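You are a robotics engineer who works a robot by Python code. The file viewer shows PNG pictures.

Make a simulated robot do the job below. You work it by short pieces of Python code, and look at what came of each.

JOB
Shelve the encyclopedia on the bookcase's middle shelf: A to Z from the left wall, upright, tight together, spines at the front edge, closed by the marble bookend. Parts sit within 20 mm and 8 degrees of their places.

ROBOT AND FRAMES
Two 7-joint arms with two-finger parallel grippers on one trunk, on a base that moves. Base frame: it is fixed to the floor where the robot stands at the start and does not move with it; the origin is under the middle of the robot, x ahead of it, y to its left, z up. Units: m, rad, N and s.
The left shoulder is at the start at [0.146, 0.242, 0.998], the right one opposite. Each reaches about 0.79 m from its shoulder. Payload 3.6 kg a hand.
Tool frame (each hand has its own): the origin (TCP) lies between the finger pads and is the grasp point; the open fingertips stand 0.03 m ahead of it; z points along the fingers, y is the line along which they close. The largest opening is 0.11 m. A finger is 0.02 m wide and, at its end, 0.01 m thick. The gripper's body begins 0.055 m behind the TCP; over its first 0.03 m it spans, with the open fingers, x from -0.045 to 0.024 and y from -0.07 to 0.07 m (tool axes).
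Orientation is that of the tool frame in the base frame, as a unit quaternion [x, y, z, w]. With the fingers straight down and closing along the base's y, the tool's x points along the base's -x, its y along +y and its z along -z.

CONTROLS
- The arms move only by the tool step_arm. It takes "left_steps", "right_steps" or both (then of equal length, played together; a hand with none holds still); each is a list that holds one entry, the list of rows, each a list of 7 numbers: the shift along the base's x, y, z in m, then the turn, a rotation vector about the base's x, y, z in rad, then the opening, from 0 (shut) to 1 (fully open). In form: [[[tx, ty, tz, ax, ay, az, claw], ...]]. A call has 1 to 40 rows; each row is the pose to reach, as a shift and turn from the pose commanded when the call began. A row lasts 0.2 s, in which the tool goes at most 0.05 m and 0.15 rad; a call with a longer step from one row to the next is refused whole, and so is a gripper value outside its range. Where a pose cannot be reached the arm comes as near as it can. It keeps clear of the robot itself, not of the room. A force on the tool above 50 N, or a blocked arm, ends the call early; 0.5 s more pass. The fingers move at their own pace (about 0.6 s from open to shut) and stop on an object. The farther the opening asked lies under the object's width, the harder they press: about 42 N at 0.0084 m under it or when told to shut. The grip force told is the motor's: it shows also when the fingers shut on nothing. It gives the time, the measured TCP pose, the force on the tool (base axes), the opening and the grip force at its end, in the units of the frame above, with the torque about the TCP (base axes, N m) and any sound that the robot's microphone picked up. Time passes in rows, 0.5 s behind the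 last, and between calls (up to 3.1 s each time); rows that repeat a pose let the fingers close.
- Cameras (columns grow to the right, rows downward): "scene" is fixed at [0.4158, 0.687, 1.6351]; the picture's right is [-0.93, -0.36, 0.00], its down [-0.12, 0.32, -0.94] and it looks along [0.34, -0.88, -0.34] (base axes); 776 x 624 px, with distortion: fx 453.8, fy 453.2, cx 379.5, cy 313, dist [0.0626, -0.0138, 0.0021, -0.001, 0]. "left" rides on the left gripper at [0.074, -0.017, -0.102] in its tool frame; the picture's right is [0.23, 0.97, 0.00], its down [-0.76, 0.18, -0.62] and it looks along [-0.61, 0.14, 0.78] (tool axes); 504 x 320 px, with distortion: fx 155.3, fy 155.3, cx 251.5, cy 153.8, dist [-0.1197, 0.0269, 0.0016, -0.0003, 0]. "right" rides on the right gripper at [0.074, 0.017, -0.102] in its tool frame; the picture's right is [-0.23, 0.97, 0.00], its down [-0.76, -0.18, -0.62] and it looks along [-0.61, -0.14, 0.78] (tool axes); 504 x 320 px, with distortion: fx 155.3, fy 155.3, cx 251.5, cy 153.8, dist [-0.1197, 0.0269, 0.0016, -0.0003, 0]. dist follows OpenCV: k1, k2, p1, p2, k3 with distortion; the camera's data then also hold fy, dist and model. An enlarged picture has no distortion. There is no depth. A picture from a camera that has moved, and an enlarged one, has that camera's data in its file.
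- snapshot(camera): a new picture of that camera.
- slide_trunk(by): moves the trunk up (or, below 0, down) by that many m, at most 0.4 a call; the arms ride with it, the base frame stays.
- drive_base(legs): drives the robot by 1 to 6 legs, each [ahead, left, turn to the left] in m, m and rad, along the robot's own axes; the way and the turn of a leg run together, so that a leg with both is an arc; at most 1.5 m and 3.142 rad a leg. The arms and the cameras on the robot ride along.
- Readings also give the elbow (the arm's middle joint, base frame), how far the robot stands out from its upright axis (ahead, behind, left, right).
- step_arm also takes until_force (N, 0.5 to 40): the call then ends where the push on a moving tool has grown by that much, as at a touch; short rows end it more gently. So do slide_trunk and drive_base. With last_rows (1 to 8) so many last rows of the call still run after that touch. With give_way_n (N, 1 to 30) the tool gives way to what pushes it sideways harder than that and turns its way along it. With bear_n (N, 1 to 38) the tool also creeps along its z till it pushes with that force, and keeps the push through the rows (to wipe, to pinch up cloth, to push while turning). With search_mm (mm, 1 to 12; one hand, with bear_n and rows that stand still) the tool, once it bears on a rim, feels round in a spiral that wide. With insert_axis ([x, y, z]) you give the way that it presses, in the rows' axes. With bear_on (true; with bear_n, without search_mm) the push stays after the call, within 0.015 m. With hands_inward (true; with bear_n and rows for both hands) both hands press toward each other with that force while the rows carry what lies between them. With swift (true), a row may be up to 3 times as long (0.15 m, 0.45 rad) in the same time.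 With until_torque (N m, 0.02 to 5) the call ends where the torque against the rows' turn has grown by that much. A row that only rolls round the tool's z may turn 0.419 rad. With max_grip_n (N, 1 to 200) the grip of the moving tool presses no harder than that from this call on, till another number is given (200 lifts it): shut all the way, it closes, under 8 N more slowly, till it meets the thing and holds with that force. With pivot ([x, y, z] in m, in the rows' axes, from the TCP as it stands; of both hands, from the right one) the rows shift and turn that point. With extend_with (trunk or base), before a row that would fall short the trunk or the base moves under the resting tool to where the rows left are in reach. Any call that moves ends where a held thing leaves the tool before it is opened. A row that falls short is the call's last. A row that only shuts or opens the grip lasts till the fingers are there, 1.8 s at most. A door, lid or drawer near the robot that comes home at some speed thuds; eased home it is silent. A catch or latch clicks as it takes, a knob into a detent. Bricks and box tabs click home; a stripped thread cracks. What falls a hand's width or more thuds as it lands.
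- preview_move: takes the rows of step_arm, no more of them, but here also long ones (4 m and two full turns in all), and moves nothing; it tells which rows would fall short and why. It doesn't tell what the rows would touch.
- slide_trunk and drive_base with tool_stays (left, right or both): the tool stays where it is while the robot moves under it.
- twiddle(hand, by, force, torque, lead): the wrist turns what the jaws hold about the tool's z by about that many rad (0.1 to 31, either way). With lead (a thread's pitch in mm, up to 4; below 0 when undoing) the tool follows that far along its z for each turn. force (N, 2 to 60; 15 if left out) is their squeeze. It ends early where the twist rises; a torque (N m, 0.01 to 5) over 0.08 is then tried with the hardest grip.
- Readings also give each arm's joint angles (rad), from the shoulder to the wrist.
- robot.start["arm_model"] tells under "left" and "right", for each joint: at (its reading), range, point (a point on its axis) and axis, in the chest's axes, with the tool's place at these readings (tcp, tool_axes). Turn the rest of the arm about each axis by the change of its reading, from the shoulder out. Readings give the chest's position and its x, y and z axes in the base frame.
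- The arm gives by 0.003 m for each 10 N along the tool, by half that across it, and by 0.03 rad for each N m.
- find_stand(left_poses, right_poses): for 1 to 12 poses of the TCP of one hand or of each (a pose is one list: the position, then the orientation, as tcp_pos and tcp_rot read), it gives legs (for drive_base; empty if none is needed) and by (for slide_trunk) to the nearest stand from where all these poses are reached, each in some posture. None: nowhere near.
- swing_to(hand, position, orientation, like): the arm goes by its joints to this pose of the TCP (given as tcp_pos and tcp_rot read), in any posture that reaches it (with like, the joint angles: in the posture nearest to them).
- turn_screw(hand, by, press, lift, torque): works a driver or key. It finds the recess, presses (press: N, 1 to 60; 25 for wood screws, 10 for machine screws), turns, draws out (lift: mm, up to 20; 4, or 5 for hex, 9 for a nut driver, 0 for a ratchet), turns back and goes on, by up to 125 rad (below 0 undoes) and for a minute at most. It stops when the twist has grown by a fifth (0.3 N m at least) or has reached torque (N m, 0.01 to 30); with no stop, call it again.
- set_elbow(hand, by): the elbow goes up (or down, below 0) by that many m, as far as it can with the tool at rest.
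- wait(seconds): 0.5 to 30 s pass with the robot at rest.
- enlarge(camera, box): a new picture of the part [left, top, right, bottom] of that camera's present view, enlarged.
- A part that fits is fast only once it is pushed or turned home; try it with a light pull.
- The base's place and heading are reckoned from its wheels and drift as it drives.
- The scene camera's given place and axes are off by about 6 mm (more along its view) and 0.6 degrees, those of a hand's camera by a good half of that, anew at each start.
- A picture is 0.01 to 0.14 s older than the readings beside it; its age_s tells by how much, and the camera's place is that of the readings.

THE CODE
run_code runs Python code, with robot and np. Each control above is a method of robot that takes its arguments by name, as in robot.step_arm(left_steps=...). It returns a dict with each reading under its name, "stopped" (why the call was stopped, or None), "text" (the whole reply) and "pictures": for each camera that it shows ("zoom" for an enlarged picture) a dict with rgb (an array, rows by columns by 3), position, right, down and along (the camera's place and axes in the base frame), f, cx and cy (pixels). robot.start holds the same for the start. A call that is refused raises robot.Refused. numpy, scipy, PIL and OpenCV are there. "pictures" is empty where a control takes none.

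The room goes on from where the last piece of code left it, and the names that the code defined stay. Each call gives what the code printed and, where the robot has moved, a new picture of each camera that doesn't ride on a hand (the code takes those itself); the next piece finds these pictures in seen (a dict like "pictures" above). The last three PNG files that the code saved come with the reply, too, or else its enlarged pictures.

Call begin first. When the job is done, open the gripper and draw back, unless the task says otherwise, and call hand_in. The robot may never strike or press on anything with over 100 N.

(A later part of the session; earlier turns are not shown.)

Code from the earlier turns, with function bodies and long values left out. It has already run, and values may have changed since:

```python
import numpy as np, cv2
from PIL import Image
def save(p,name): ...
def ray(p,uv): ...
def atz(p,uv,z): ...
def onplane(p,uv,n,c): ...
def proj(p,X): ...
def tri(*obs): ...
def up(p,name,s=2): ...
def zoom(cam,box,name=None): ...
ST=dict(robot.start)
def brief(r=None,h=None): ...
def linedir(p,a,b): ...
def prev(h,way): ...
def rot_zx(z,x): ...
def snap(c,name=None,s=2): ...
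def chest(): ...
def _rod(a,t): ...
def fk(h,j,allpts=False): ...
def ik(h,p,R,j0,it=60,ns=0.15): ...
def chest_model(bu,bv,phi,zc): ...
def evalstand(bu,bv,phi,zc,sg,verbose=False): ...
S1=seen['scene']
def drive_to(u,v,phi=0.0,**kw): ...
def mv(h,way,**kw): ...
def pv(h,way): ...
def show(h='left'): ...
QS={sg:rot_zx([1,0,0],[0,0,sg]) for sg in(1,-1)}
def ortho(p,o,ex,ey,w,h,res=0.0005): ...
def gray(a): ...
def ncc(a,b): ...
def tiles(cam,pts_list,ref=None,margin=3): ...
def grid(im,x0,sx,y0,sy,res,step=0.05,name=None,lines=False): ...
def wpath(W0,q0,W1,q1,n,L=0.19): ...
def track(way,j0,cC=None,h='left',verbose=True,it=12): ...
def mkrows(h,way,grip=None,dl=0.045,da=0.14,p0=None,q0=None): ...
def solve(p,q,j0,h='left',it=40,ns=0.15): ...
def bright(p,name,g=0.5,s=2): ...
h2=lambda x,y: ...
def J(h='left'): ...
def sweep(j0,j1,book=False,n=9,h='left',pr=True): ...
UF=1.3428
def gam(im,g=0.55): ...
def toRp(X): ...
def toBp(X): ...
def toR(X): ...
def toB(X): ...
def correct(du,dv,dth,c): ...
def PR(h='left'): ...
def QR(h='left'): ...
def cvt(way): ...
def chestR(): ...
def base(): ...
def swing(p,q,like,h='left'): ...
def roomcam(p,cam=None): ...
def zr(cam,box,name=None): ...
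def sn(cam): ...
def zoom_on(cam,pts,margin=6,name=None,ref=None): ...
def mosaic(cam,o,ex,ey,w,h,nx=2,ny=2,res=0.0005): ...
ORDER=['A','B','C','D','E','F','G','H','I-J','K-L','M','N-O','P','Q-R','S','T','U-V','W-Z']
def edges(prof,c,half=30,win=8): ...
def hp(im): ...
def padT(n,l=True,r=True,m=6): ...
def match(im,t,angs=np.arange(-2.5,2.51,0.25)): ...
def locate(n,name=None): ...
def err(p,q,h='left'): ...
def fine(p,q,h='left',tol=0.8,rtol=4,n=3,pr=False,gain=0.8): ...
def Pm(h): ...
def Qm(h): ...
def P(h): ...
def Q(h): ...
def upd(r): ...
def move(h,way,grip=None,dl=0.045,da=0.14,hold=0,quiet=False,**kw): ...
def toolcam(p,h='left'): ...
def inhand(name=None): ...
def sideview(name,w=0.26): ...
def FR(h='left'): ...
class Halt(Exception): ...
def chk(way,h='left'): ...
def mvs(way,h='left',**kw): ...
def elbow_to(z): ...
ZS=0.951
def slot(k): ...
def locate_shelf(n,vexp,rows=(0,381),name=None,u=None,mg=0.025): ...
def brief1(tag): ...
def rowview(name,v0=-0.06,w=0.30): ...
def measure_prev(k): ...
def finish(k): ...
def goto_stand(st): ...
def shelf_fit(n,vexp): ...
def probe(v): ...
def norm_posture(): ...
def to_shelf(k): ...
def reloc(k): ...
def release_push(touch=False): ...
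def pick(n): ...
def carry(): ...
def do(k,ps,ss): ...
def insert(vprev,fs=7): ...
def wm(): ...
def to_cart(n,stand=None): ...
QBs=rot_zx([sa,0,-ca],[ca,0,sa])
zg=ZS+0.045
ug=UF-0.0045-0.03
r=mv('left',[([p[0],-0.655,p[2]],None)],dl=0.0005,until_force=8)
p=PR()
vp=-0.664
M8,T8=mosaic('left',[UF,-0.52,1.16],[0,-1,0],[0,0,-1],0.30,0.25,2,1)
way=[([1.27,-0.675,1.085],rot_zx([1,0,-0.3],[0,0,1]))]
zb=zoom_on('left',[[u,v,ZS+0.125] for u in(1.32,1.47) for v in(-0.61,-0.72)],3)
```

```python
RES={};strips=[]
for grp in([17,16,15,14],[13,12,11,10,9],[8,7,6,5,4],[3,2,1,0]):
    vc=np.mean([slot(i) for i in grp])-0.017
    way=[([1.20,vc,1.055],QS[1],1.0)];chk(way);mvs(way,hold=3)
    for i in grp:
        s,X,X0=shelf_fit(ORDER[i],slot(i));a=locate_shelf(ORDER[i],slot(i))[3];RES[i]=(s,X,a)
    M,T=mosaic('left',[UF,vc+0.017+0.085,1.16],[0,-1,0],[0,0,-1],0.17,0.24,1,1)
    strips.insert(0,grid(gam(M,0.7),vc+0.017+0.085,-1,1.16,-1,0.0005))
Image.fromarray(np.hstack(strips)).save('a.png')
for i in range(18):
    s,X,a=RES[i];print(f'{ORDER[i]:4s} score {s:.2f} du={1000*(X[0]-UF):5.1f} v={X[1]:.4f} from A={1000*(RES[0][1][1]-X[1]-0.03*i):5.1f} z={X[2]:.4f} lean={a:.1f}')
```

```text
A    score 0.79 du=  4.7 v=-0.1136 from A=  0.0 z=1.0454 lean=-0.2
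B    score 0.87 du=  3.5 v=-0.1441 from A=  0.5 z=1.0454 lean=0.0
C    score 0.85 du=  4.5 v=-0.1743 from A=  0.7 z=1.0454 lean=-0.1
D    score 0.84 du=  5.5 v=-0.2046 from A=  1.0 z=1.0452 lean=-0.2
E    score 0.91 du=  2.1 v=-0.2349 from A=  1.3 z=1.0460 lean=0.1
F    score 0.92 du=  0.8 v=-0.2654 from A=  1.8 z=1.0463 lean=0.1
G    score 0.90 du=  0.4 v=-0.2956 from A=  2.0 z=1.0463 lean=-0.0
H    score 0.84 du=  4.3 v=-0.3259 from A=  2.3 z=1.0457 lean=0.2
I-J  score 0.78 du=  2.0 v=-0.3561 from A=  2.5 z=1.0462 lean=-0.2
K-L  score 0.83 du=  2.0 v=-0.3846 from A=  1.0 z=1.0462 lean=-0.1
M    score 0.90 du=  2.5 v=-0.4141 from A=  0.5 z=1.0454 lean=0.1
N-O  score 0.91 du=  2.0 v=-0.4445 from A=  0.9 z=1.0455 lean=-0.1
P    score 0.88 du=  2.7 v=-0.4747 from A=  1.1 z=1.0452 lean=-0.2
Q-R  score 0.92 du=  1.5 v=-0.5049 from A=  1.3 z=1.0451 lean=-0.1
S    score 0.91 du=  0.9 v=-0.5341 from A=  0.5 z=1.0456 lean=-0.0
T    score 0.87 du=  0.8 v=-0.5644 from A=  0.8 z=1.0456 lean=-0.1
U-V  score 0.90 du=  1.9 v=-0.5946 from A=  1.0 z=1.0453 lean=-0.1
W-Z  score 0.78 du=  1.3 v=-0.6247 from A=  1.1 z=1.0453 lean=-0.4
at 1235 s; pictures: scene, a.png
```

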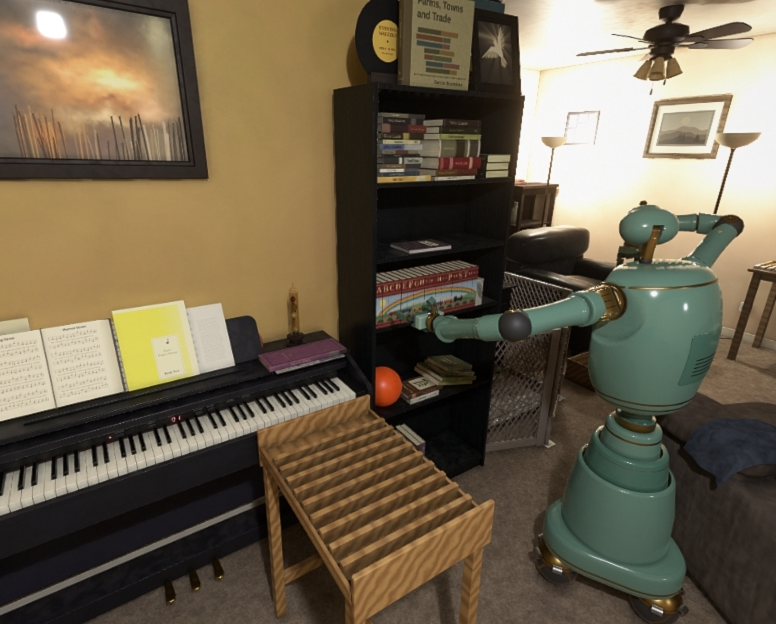

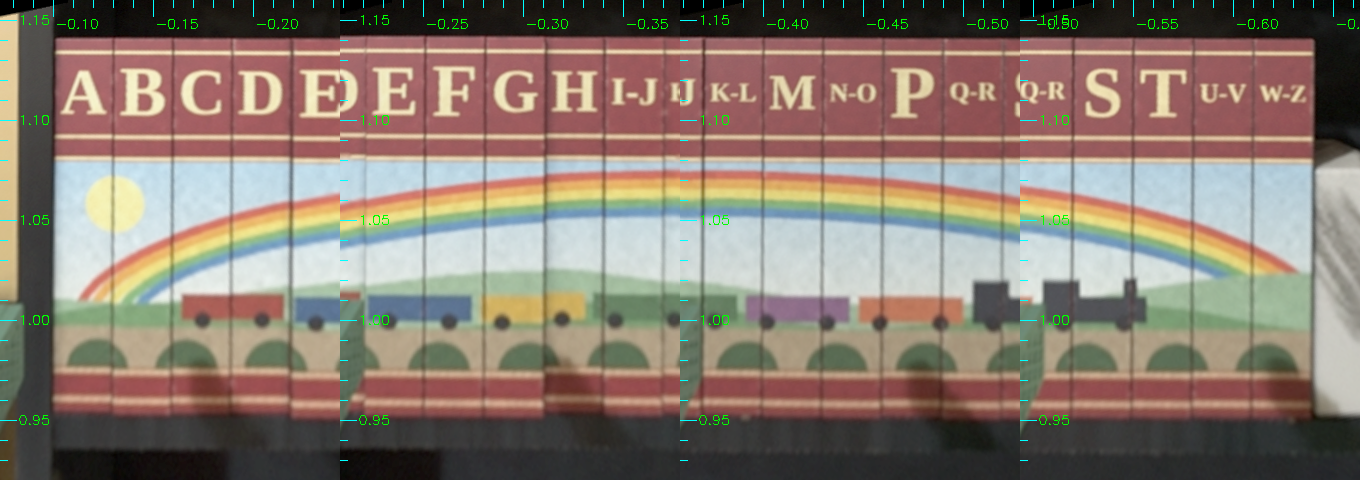

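```python
vp=-0.6635;zp=ZS+0.035
way=[([1.2,-0.45,1.04],QS[1],0.0),([1.25,vp,zp],QS[1])];chk(way+[([1.33,vp,zp],QS[1])]);mvs(way,hold=2,max_grip_n=25);show()
mvs([([1.305,vp,zp],QS[1],None,0.01),([UF-0.03+0.0115,vp,zp],QS[1])],dl=0.0015,until_force=16);brief1('pushed')
mvs([([1.26,vp,zp],QS[1],None,0.025),([1.21,-0.675,1.07],QS[1],1.0)],hold=3,max_grip_n=200)
M8,T8=mosaic('left',[UF,-0.52,1.16],[0,-1,0],[0,0,-1],0.30,0.25,2,1)
grid(gam(M8,0.7),-0.52,-1,1.16,-1,0.0005,name='a.png');
way=[([1.27,-0.675,1.085],rot_zx([1,0,-0.3],[0,0,1]))];mvs(way,hold=2)
zb=zoom_on('left',[[u,v,ZS+0.125] for u in(1.32,1.47) for v in(-0.61,-0.72)],3)
grid(gam(ortho(zb,[1.47,-0.60,ZS+0.125],[0,-1,0],[-1,0,0],0.12,0.15,0.00025),0.55),-0.60,-1,1.47,-1,0.00025,name='b.png')
way=[([1.17,-0.55,1.06],QS[1])];chk(way);mvs(way);show()
```

```text
t=1238.9 left p=[ 1.2501 -0.6635  0.9861] x=[-0.002 -0.001  1.   ] z=[1.    0.001 0.002] F=[ 0.1 -0.5 -1.2] T=[-0.02  0.02  0.02] gap=0.0086 gf=0.0 j=[1.157, 0.375, -1.485, 1.635, -0.127, -1.506, -1.037] el=[ 0.96 -0.4   1.02]
 pushed: p=[ 1.32   -0.6648  0.9861] F=[-4.9  1.   1.1] T=[0.   0.   0.08]
t=1248.8 left p=[ 1.1696 -0.5494  1.0602] x=[-0.001 -0.     1.   ] z=[ 1.    -0.001  0.001] F=[-0.9 -0.2 -0.2] T=[0.02 0.   0.03] gap=0.1104 gf=0.1 j=[1.103, 0.838, -1.339, 2.229, 0.014, -1.581, -1.159] el=[ 0.89 -0.28  1.06]
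at 1249 s; pictures: scene, a.png, b.png
```

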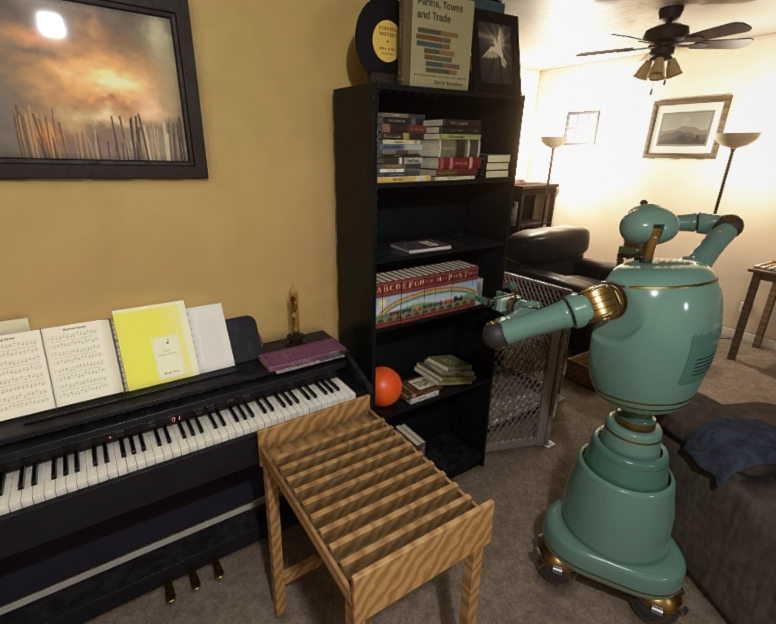

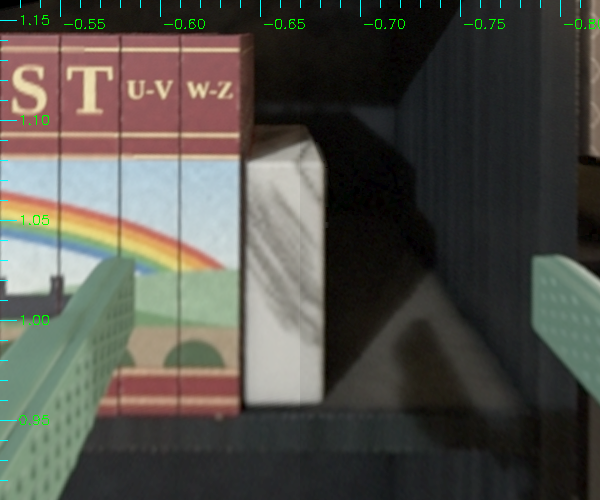

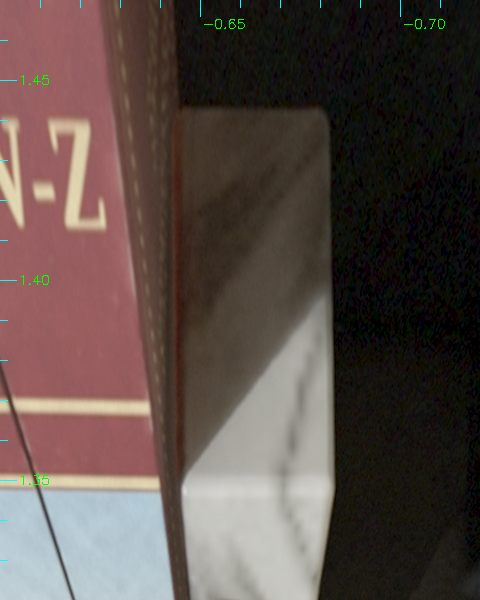

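```python
zp=ZS+0.03;vq=-0.706;uq=UF+0.030-0.03
way=[([1.26,vq,zp],QS[1],0.0)];chk(way+[([uq,vq,zp],QS[1])]);mvs(way,hold=4,max_grip_n=25);show()
assert ST['left_finger_gap']<0.003
mvs([([uq,vq,zp],QS[1])],dl=0.005,until_force=4);show()
r=mv('left',[([uq,-0.699,zp],QS[1],None,0.002),([uq,-0.687,zp],QS[1])],dl=0.0005,until_force=9,quiet=True);brief1('side '+str(bool(r['stopped'])))
mvs([([uq,vq,zp],QS[1],None,0.005),([1.26,vq,zp],QS[1],None,0.02),([1.21,-0.675,1.07],QS[1],1.0)],hold=3,max_grip_n=200)
M8,T8=mosaic('left',[UF,-0.52,1.16],[0,-1,0],[0,0,-1],0.30,0.25,2,1)
grid(gam(M8,0.7),-0.52,-1,1.16,-1,0.0005,name='a.png');
way=[([1.27,-0.675,1.085],rot_zx([1,0,-0.3],[0,0,1]))];mvs(way,hold=2)
zb=zoom_on('left',[[u,v,ZS+0.125] for u in(1.32,1.47) for v in(-0.61,-0.72)],3)
grid(gam(ortho(zb,[1.47,-0.60,ZS+0.125],[0,-1,0],[-1,0,0],0.12,0.15,0.00025),0.55),-0.60,-1,1.47,-1,0.00025,name='b.png')
way=[([1.17,-0.55,1.06],QS[1])];chk(way);mvs(way);show()
```

```text
t=1251.1 left p=[ 1.2601 -0.7057  0.9812] x=[0.    0.001 1.   ] z=[ 1.  0. -0.] F=[-0.2 -0.5 -0.3] T=[ 0.01 -0.01  0.01] gap=0.045 gf=0.1 j=[1.148, 0.237, -1.463, 1.497, -0.145, -1.484, -1.061] el=[ 0.96 -0.45  1.02]
Traceback (most recent call last):
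  File "code82", line 4, in <module>
    assert ST['left_finger_gap']<0.003
           ^^^^^^^^^^^^^^^^^^^^^^^^^^^
AssertionError
at 1251 s; pictures: scene
```

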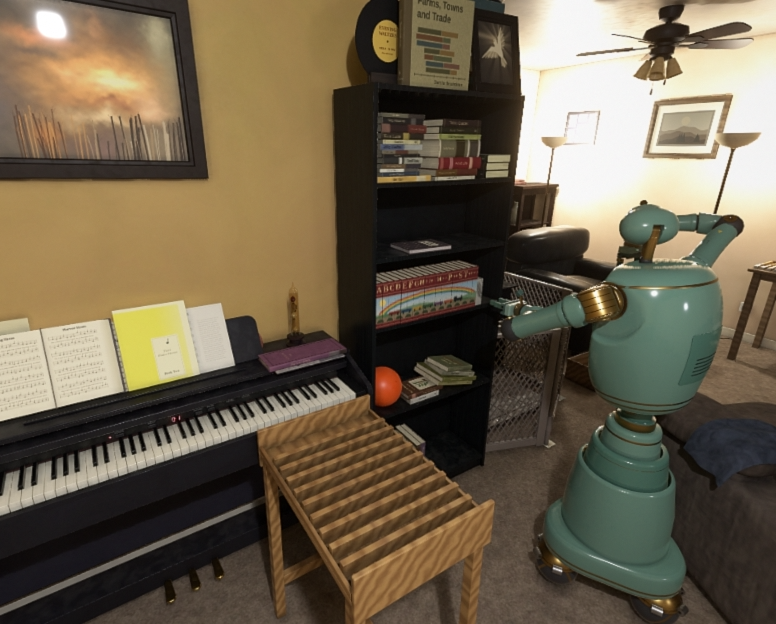

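```python
mvs([(None,None,0.0)],hold=6);show()
assert ST['left_finger_gap']<0.003
mvs([([uq,vq,zp],QS[1])],dl=0.005,until_force=4);show()
r=mv('left',[([uq,-0.699,zp],QS[1],None,0.002),([uq,-0.687,zp],QS[1])],dl=0.0005,until_force=9,quiet=True);brief1('side '+str(bool(r['stopped'])))
mvs([([uq,vq,zp],QS[1],None,0.005),([1.26,vq,zp],QS[1],None,0.02)])
mvs([([1.21,-0.675,1.07],QS[1],1.0)],hold=3,max_grip_n=200)
M8,T8=mosaic('left',[UF,-0.52,1.16],[0,-1,0],[0,0,-1],0.30,0.25,2,1)
grid(gam(M8,0.7),-0.52,-1,1.16,-1,0.0005,name='a.png');
way=[([1.27,-0.675,1.085],rot_zx([1,0,-0.3],[0,0,1]))];mvs(way,hold=2)
zb=zoom_on('left',[[u,v,ZS+0.125] for u in(1.32,1.47) for v in(-0.61,-0.72)],3)
grid(gam(ortho(zb,[1.47,-0.60,ZS+0.125],[0,-1,0],[-1,0,0],0.12,0.15,0.00025),0.55),-0.60,-1,1.47,-1,0.00025,name='b.png')
way=[([1.17,-0.55,1.06],QS[1])];chk(way);mvs(way);show()
```

```text
t=1254.0 left p=[ 1.2596 -0.7054  0.9808] x=[0.002 0.001 1.   ] z=[ 1.    -0.002 -0.002] F=[-0.8  0.2 -0.3] T=[-0.    0.02  0.  ] gap=0.0001 gf=22.0 j=[1.147, 0.237, -1.461, 1.503, -0.141, -1.485, -1.065] el=[ 0.96 -0.45  1.02]
t=1257.9 left p=[ 1.3433 -0.7063  0.9811] x=[0.001 0.001 1.   ] z=[ 1.    -0.001 -0.001] F=[ 0.8  0.3 -0.6] T=[-0.02 -0.    0.02] gap=0.0001 gf=22.1 j=[1.269, 0.096, -1.497, 1.063, -0.209, -1.173, -1.023] el=[ 0.99 -0.49  1.05]
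 side False: p=[ 1.3424 -0.6878  0.9815] F=[ 1.5 -4.   1.6] T=[-0.05 -0.04 -0.13]
t=1269.8 left p=[ 1.1707 -0.5502  1.0599] x=[ 0.001 -0.001  1.   ] z=[ 1.     0.001 -0.001] F=[ 0.2 -0.1  0. ] T=[ 0.01 -0.02  0.02] gap=0.11 gf=0.1 j=[1.04, 0.815, -1.257, 2.225, 0.01, -1.562, -1.223] el=[ 0.89 -0.28  1.04]
at 1270 s; pictures: scene, a.png, b.png
```

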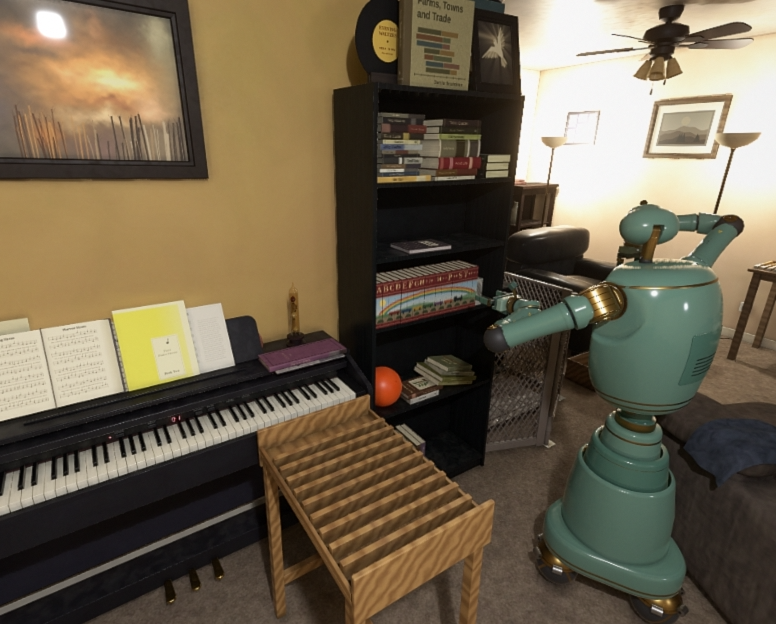

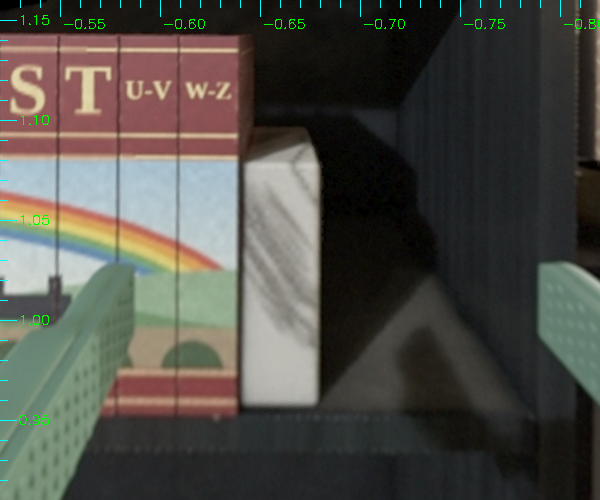

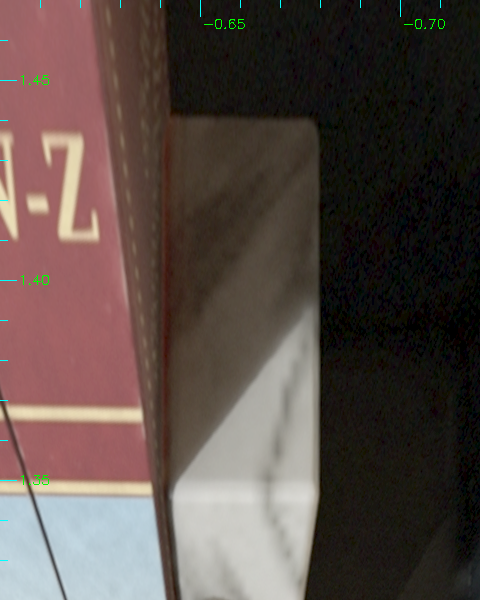

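```python
drive_to(0.58,-0.50);drive_to(0.35,-0.42);print(base())
upd(robot.wait(seconds=3));show();show('right')
SE=snap('scene')
zoom('scene',[365,240,510,345],'a.png')
d=np.abs(cv2.GaussianBlur(SE['rgb'].astype(np.float32),(0,0),1)-cv2.GaussianBlur(S1['rgb'].astype(np.float32),(0,0),1)).max(2)
Image.fromarray(np.hstack([S1['rgb'].astype(np.uint8),np.dstack([np.clip(d*4,0,255).astype(np.uint8)]*3)])).save('b.png')
LF=sn('left');bright(LF,'c.png',0.7)
```

```text
[ 0.3484 -0.4269  0.0112]
t=1277.1 left p=[ 0.8981 -0.2401  1.0601] x=[ 0.002 -0.002  1.   ] z=[ 1.     0.011 -0.002] F=[ 0.6 -0.7  0.4] T=[ 0.02 -0.01 -0.01] gap=0.11 gf=0.1 j=[1.038, 0.815, -1.255, 2.227, 0.01, -1.567, -1.223] el=[0.61 0.03 1.04]
t=1277.1 right p=[ 0.6862 -0.804   1.1479] x=[-1.    -0.006 -0.001] z=[ 0.001  0.004 -1.   ] F=[-0.5  0.2  0.4] T=[-0.03  0.03  0.02] gap=0.1101 gf=0.0 j=[0.339, 2.138, 0.042, 2.162, 2.717, -1.758, 1.058] el=[ 0.43 -0.93  1.35]
at 1277 s; pictures: scene, a.png, b.png, c.png
```

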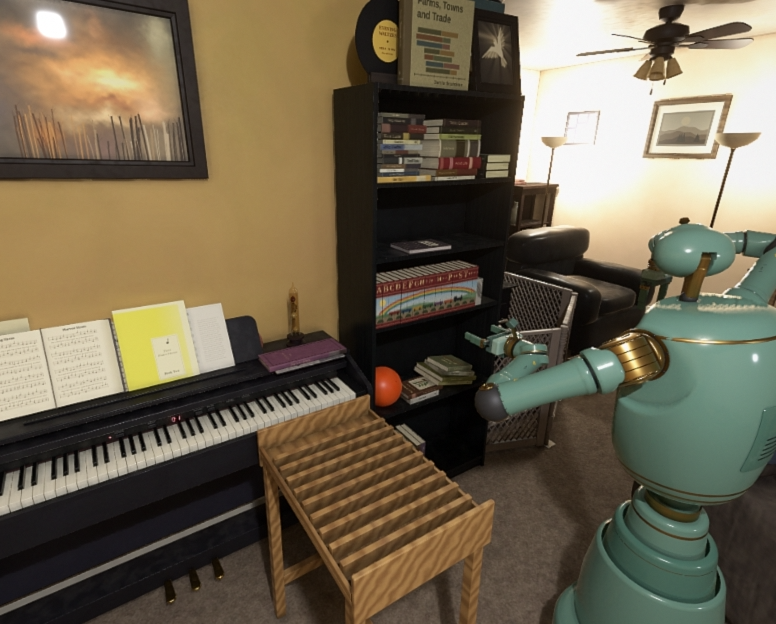

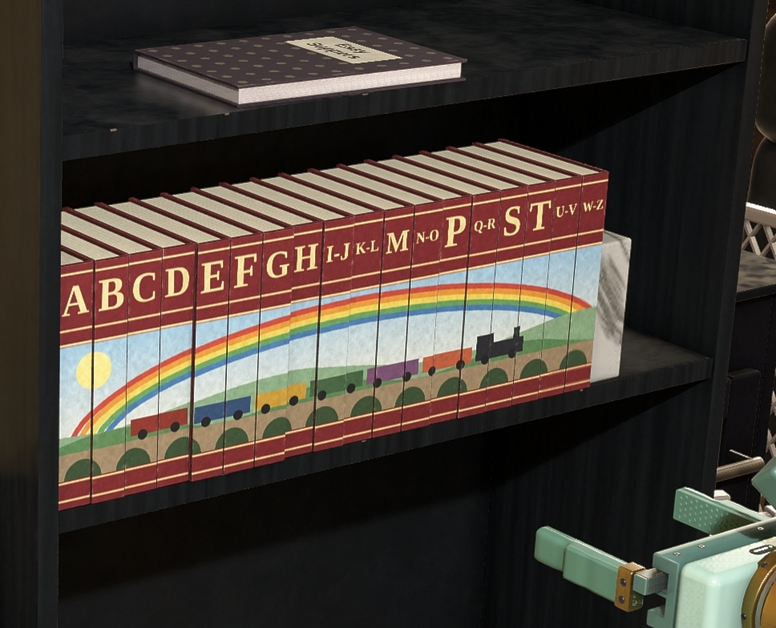

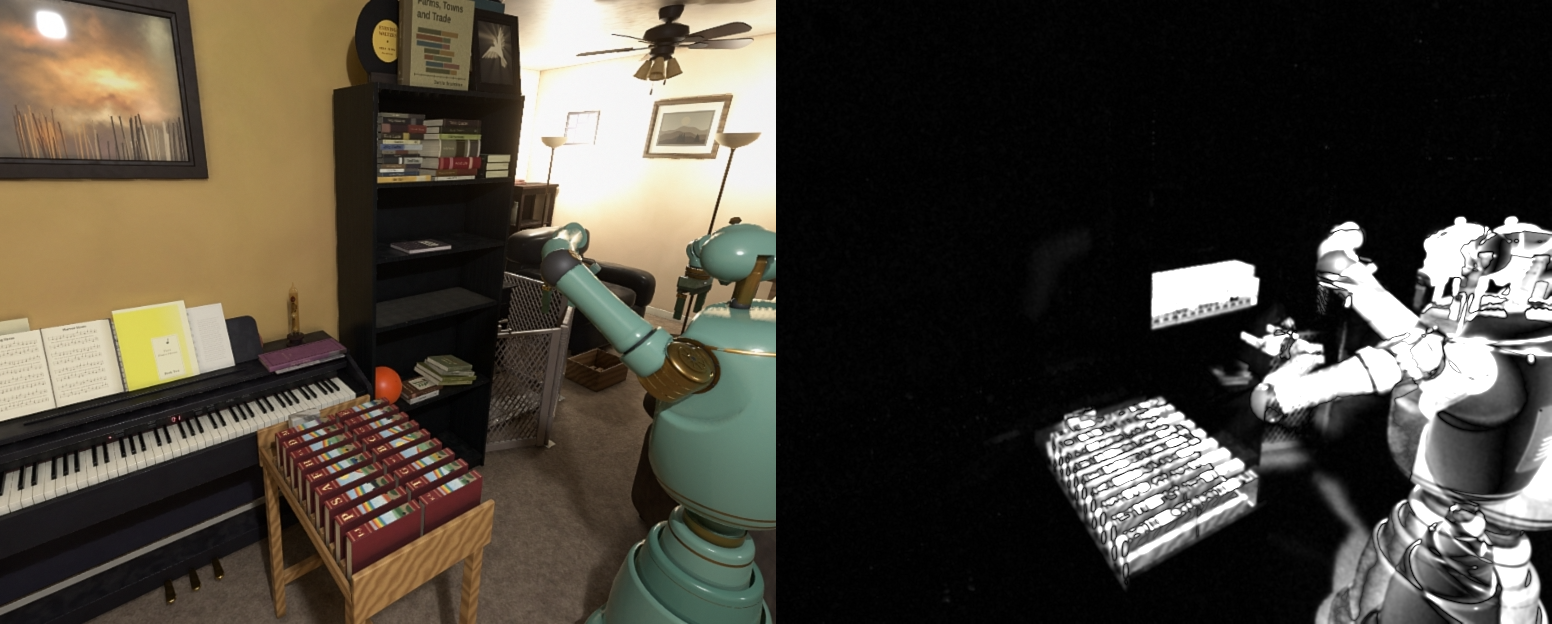

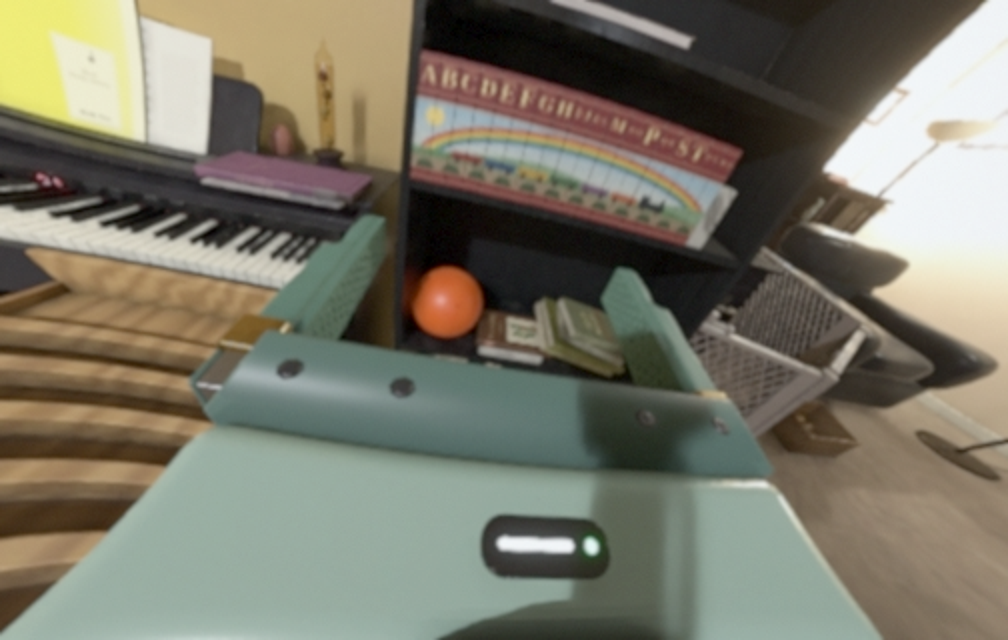

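Request:
hand_in()

```text
Handed in.
```

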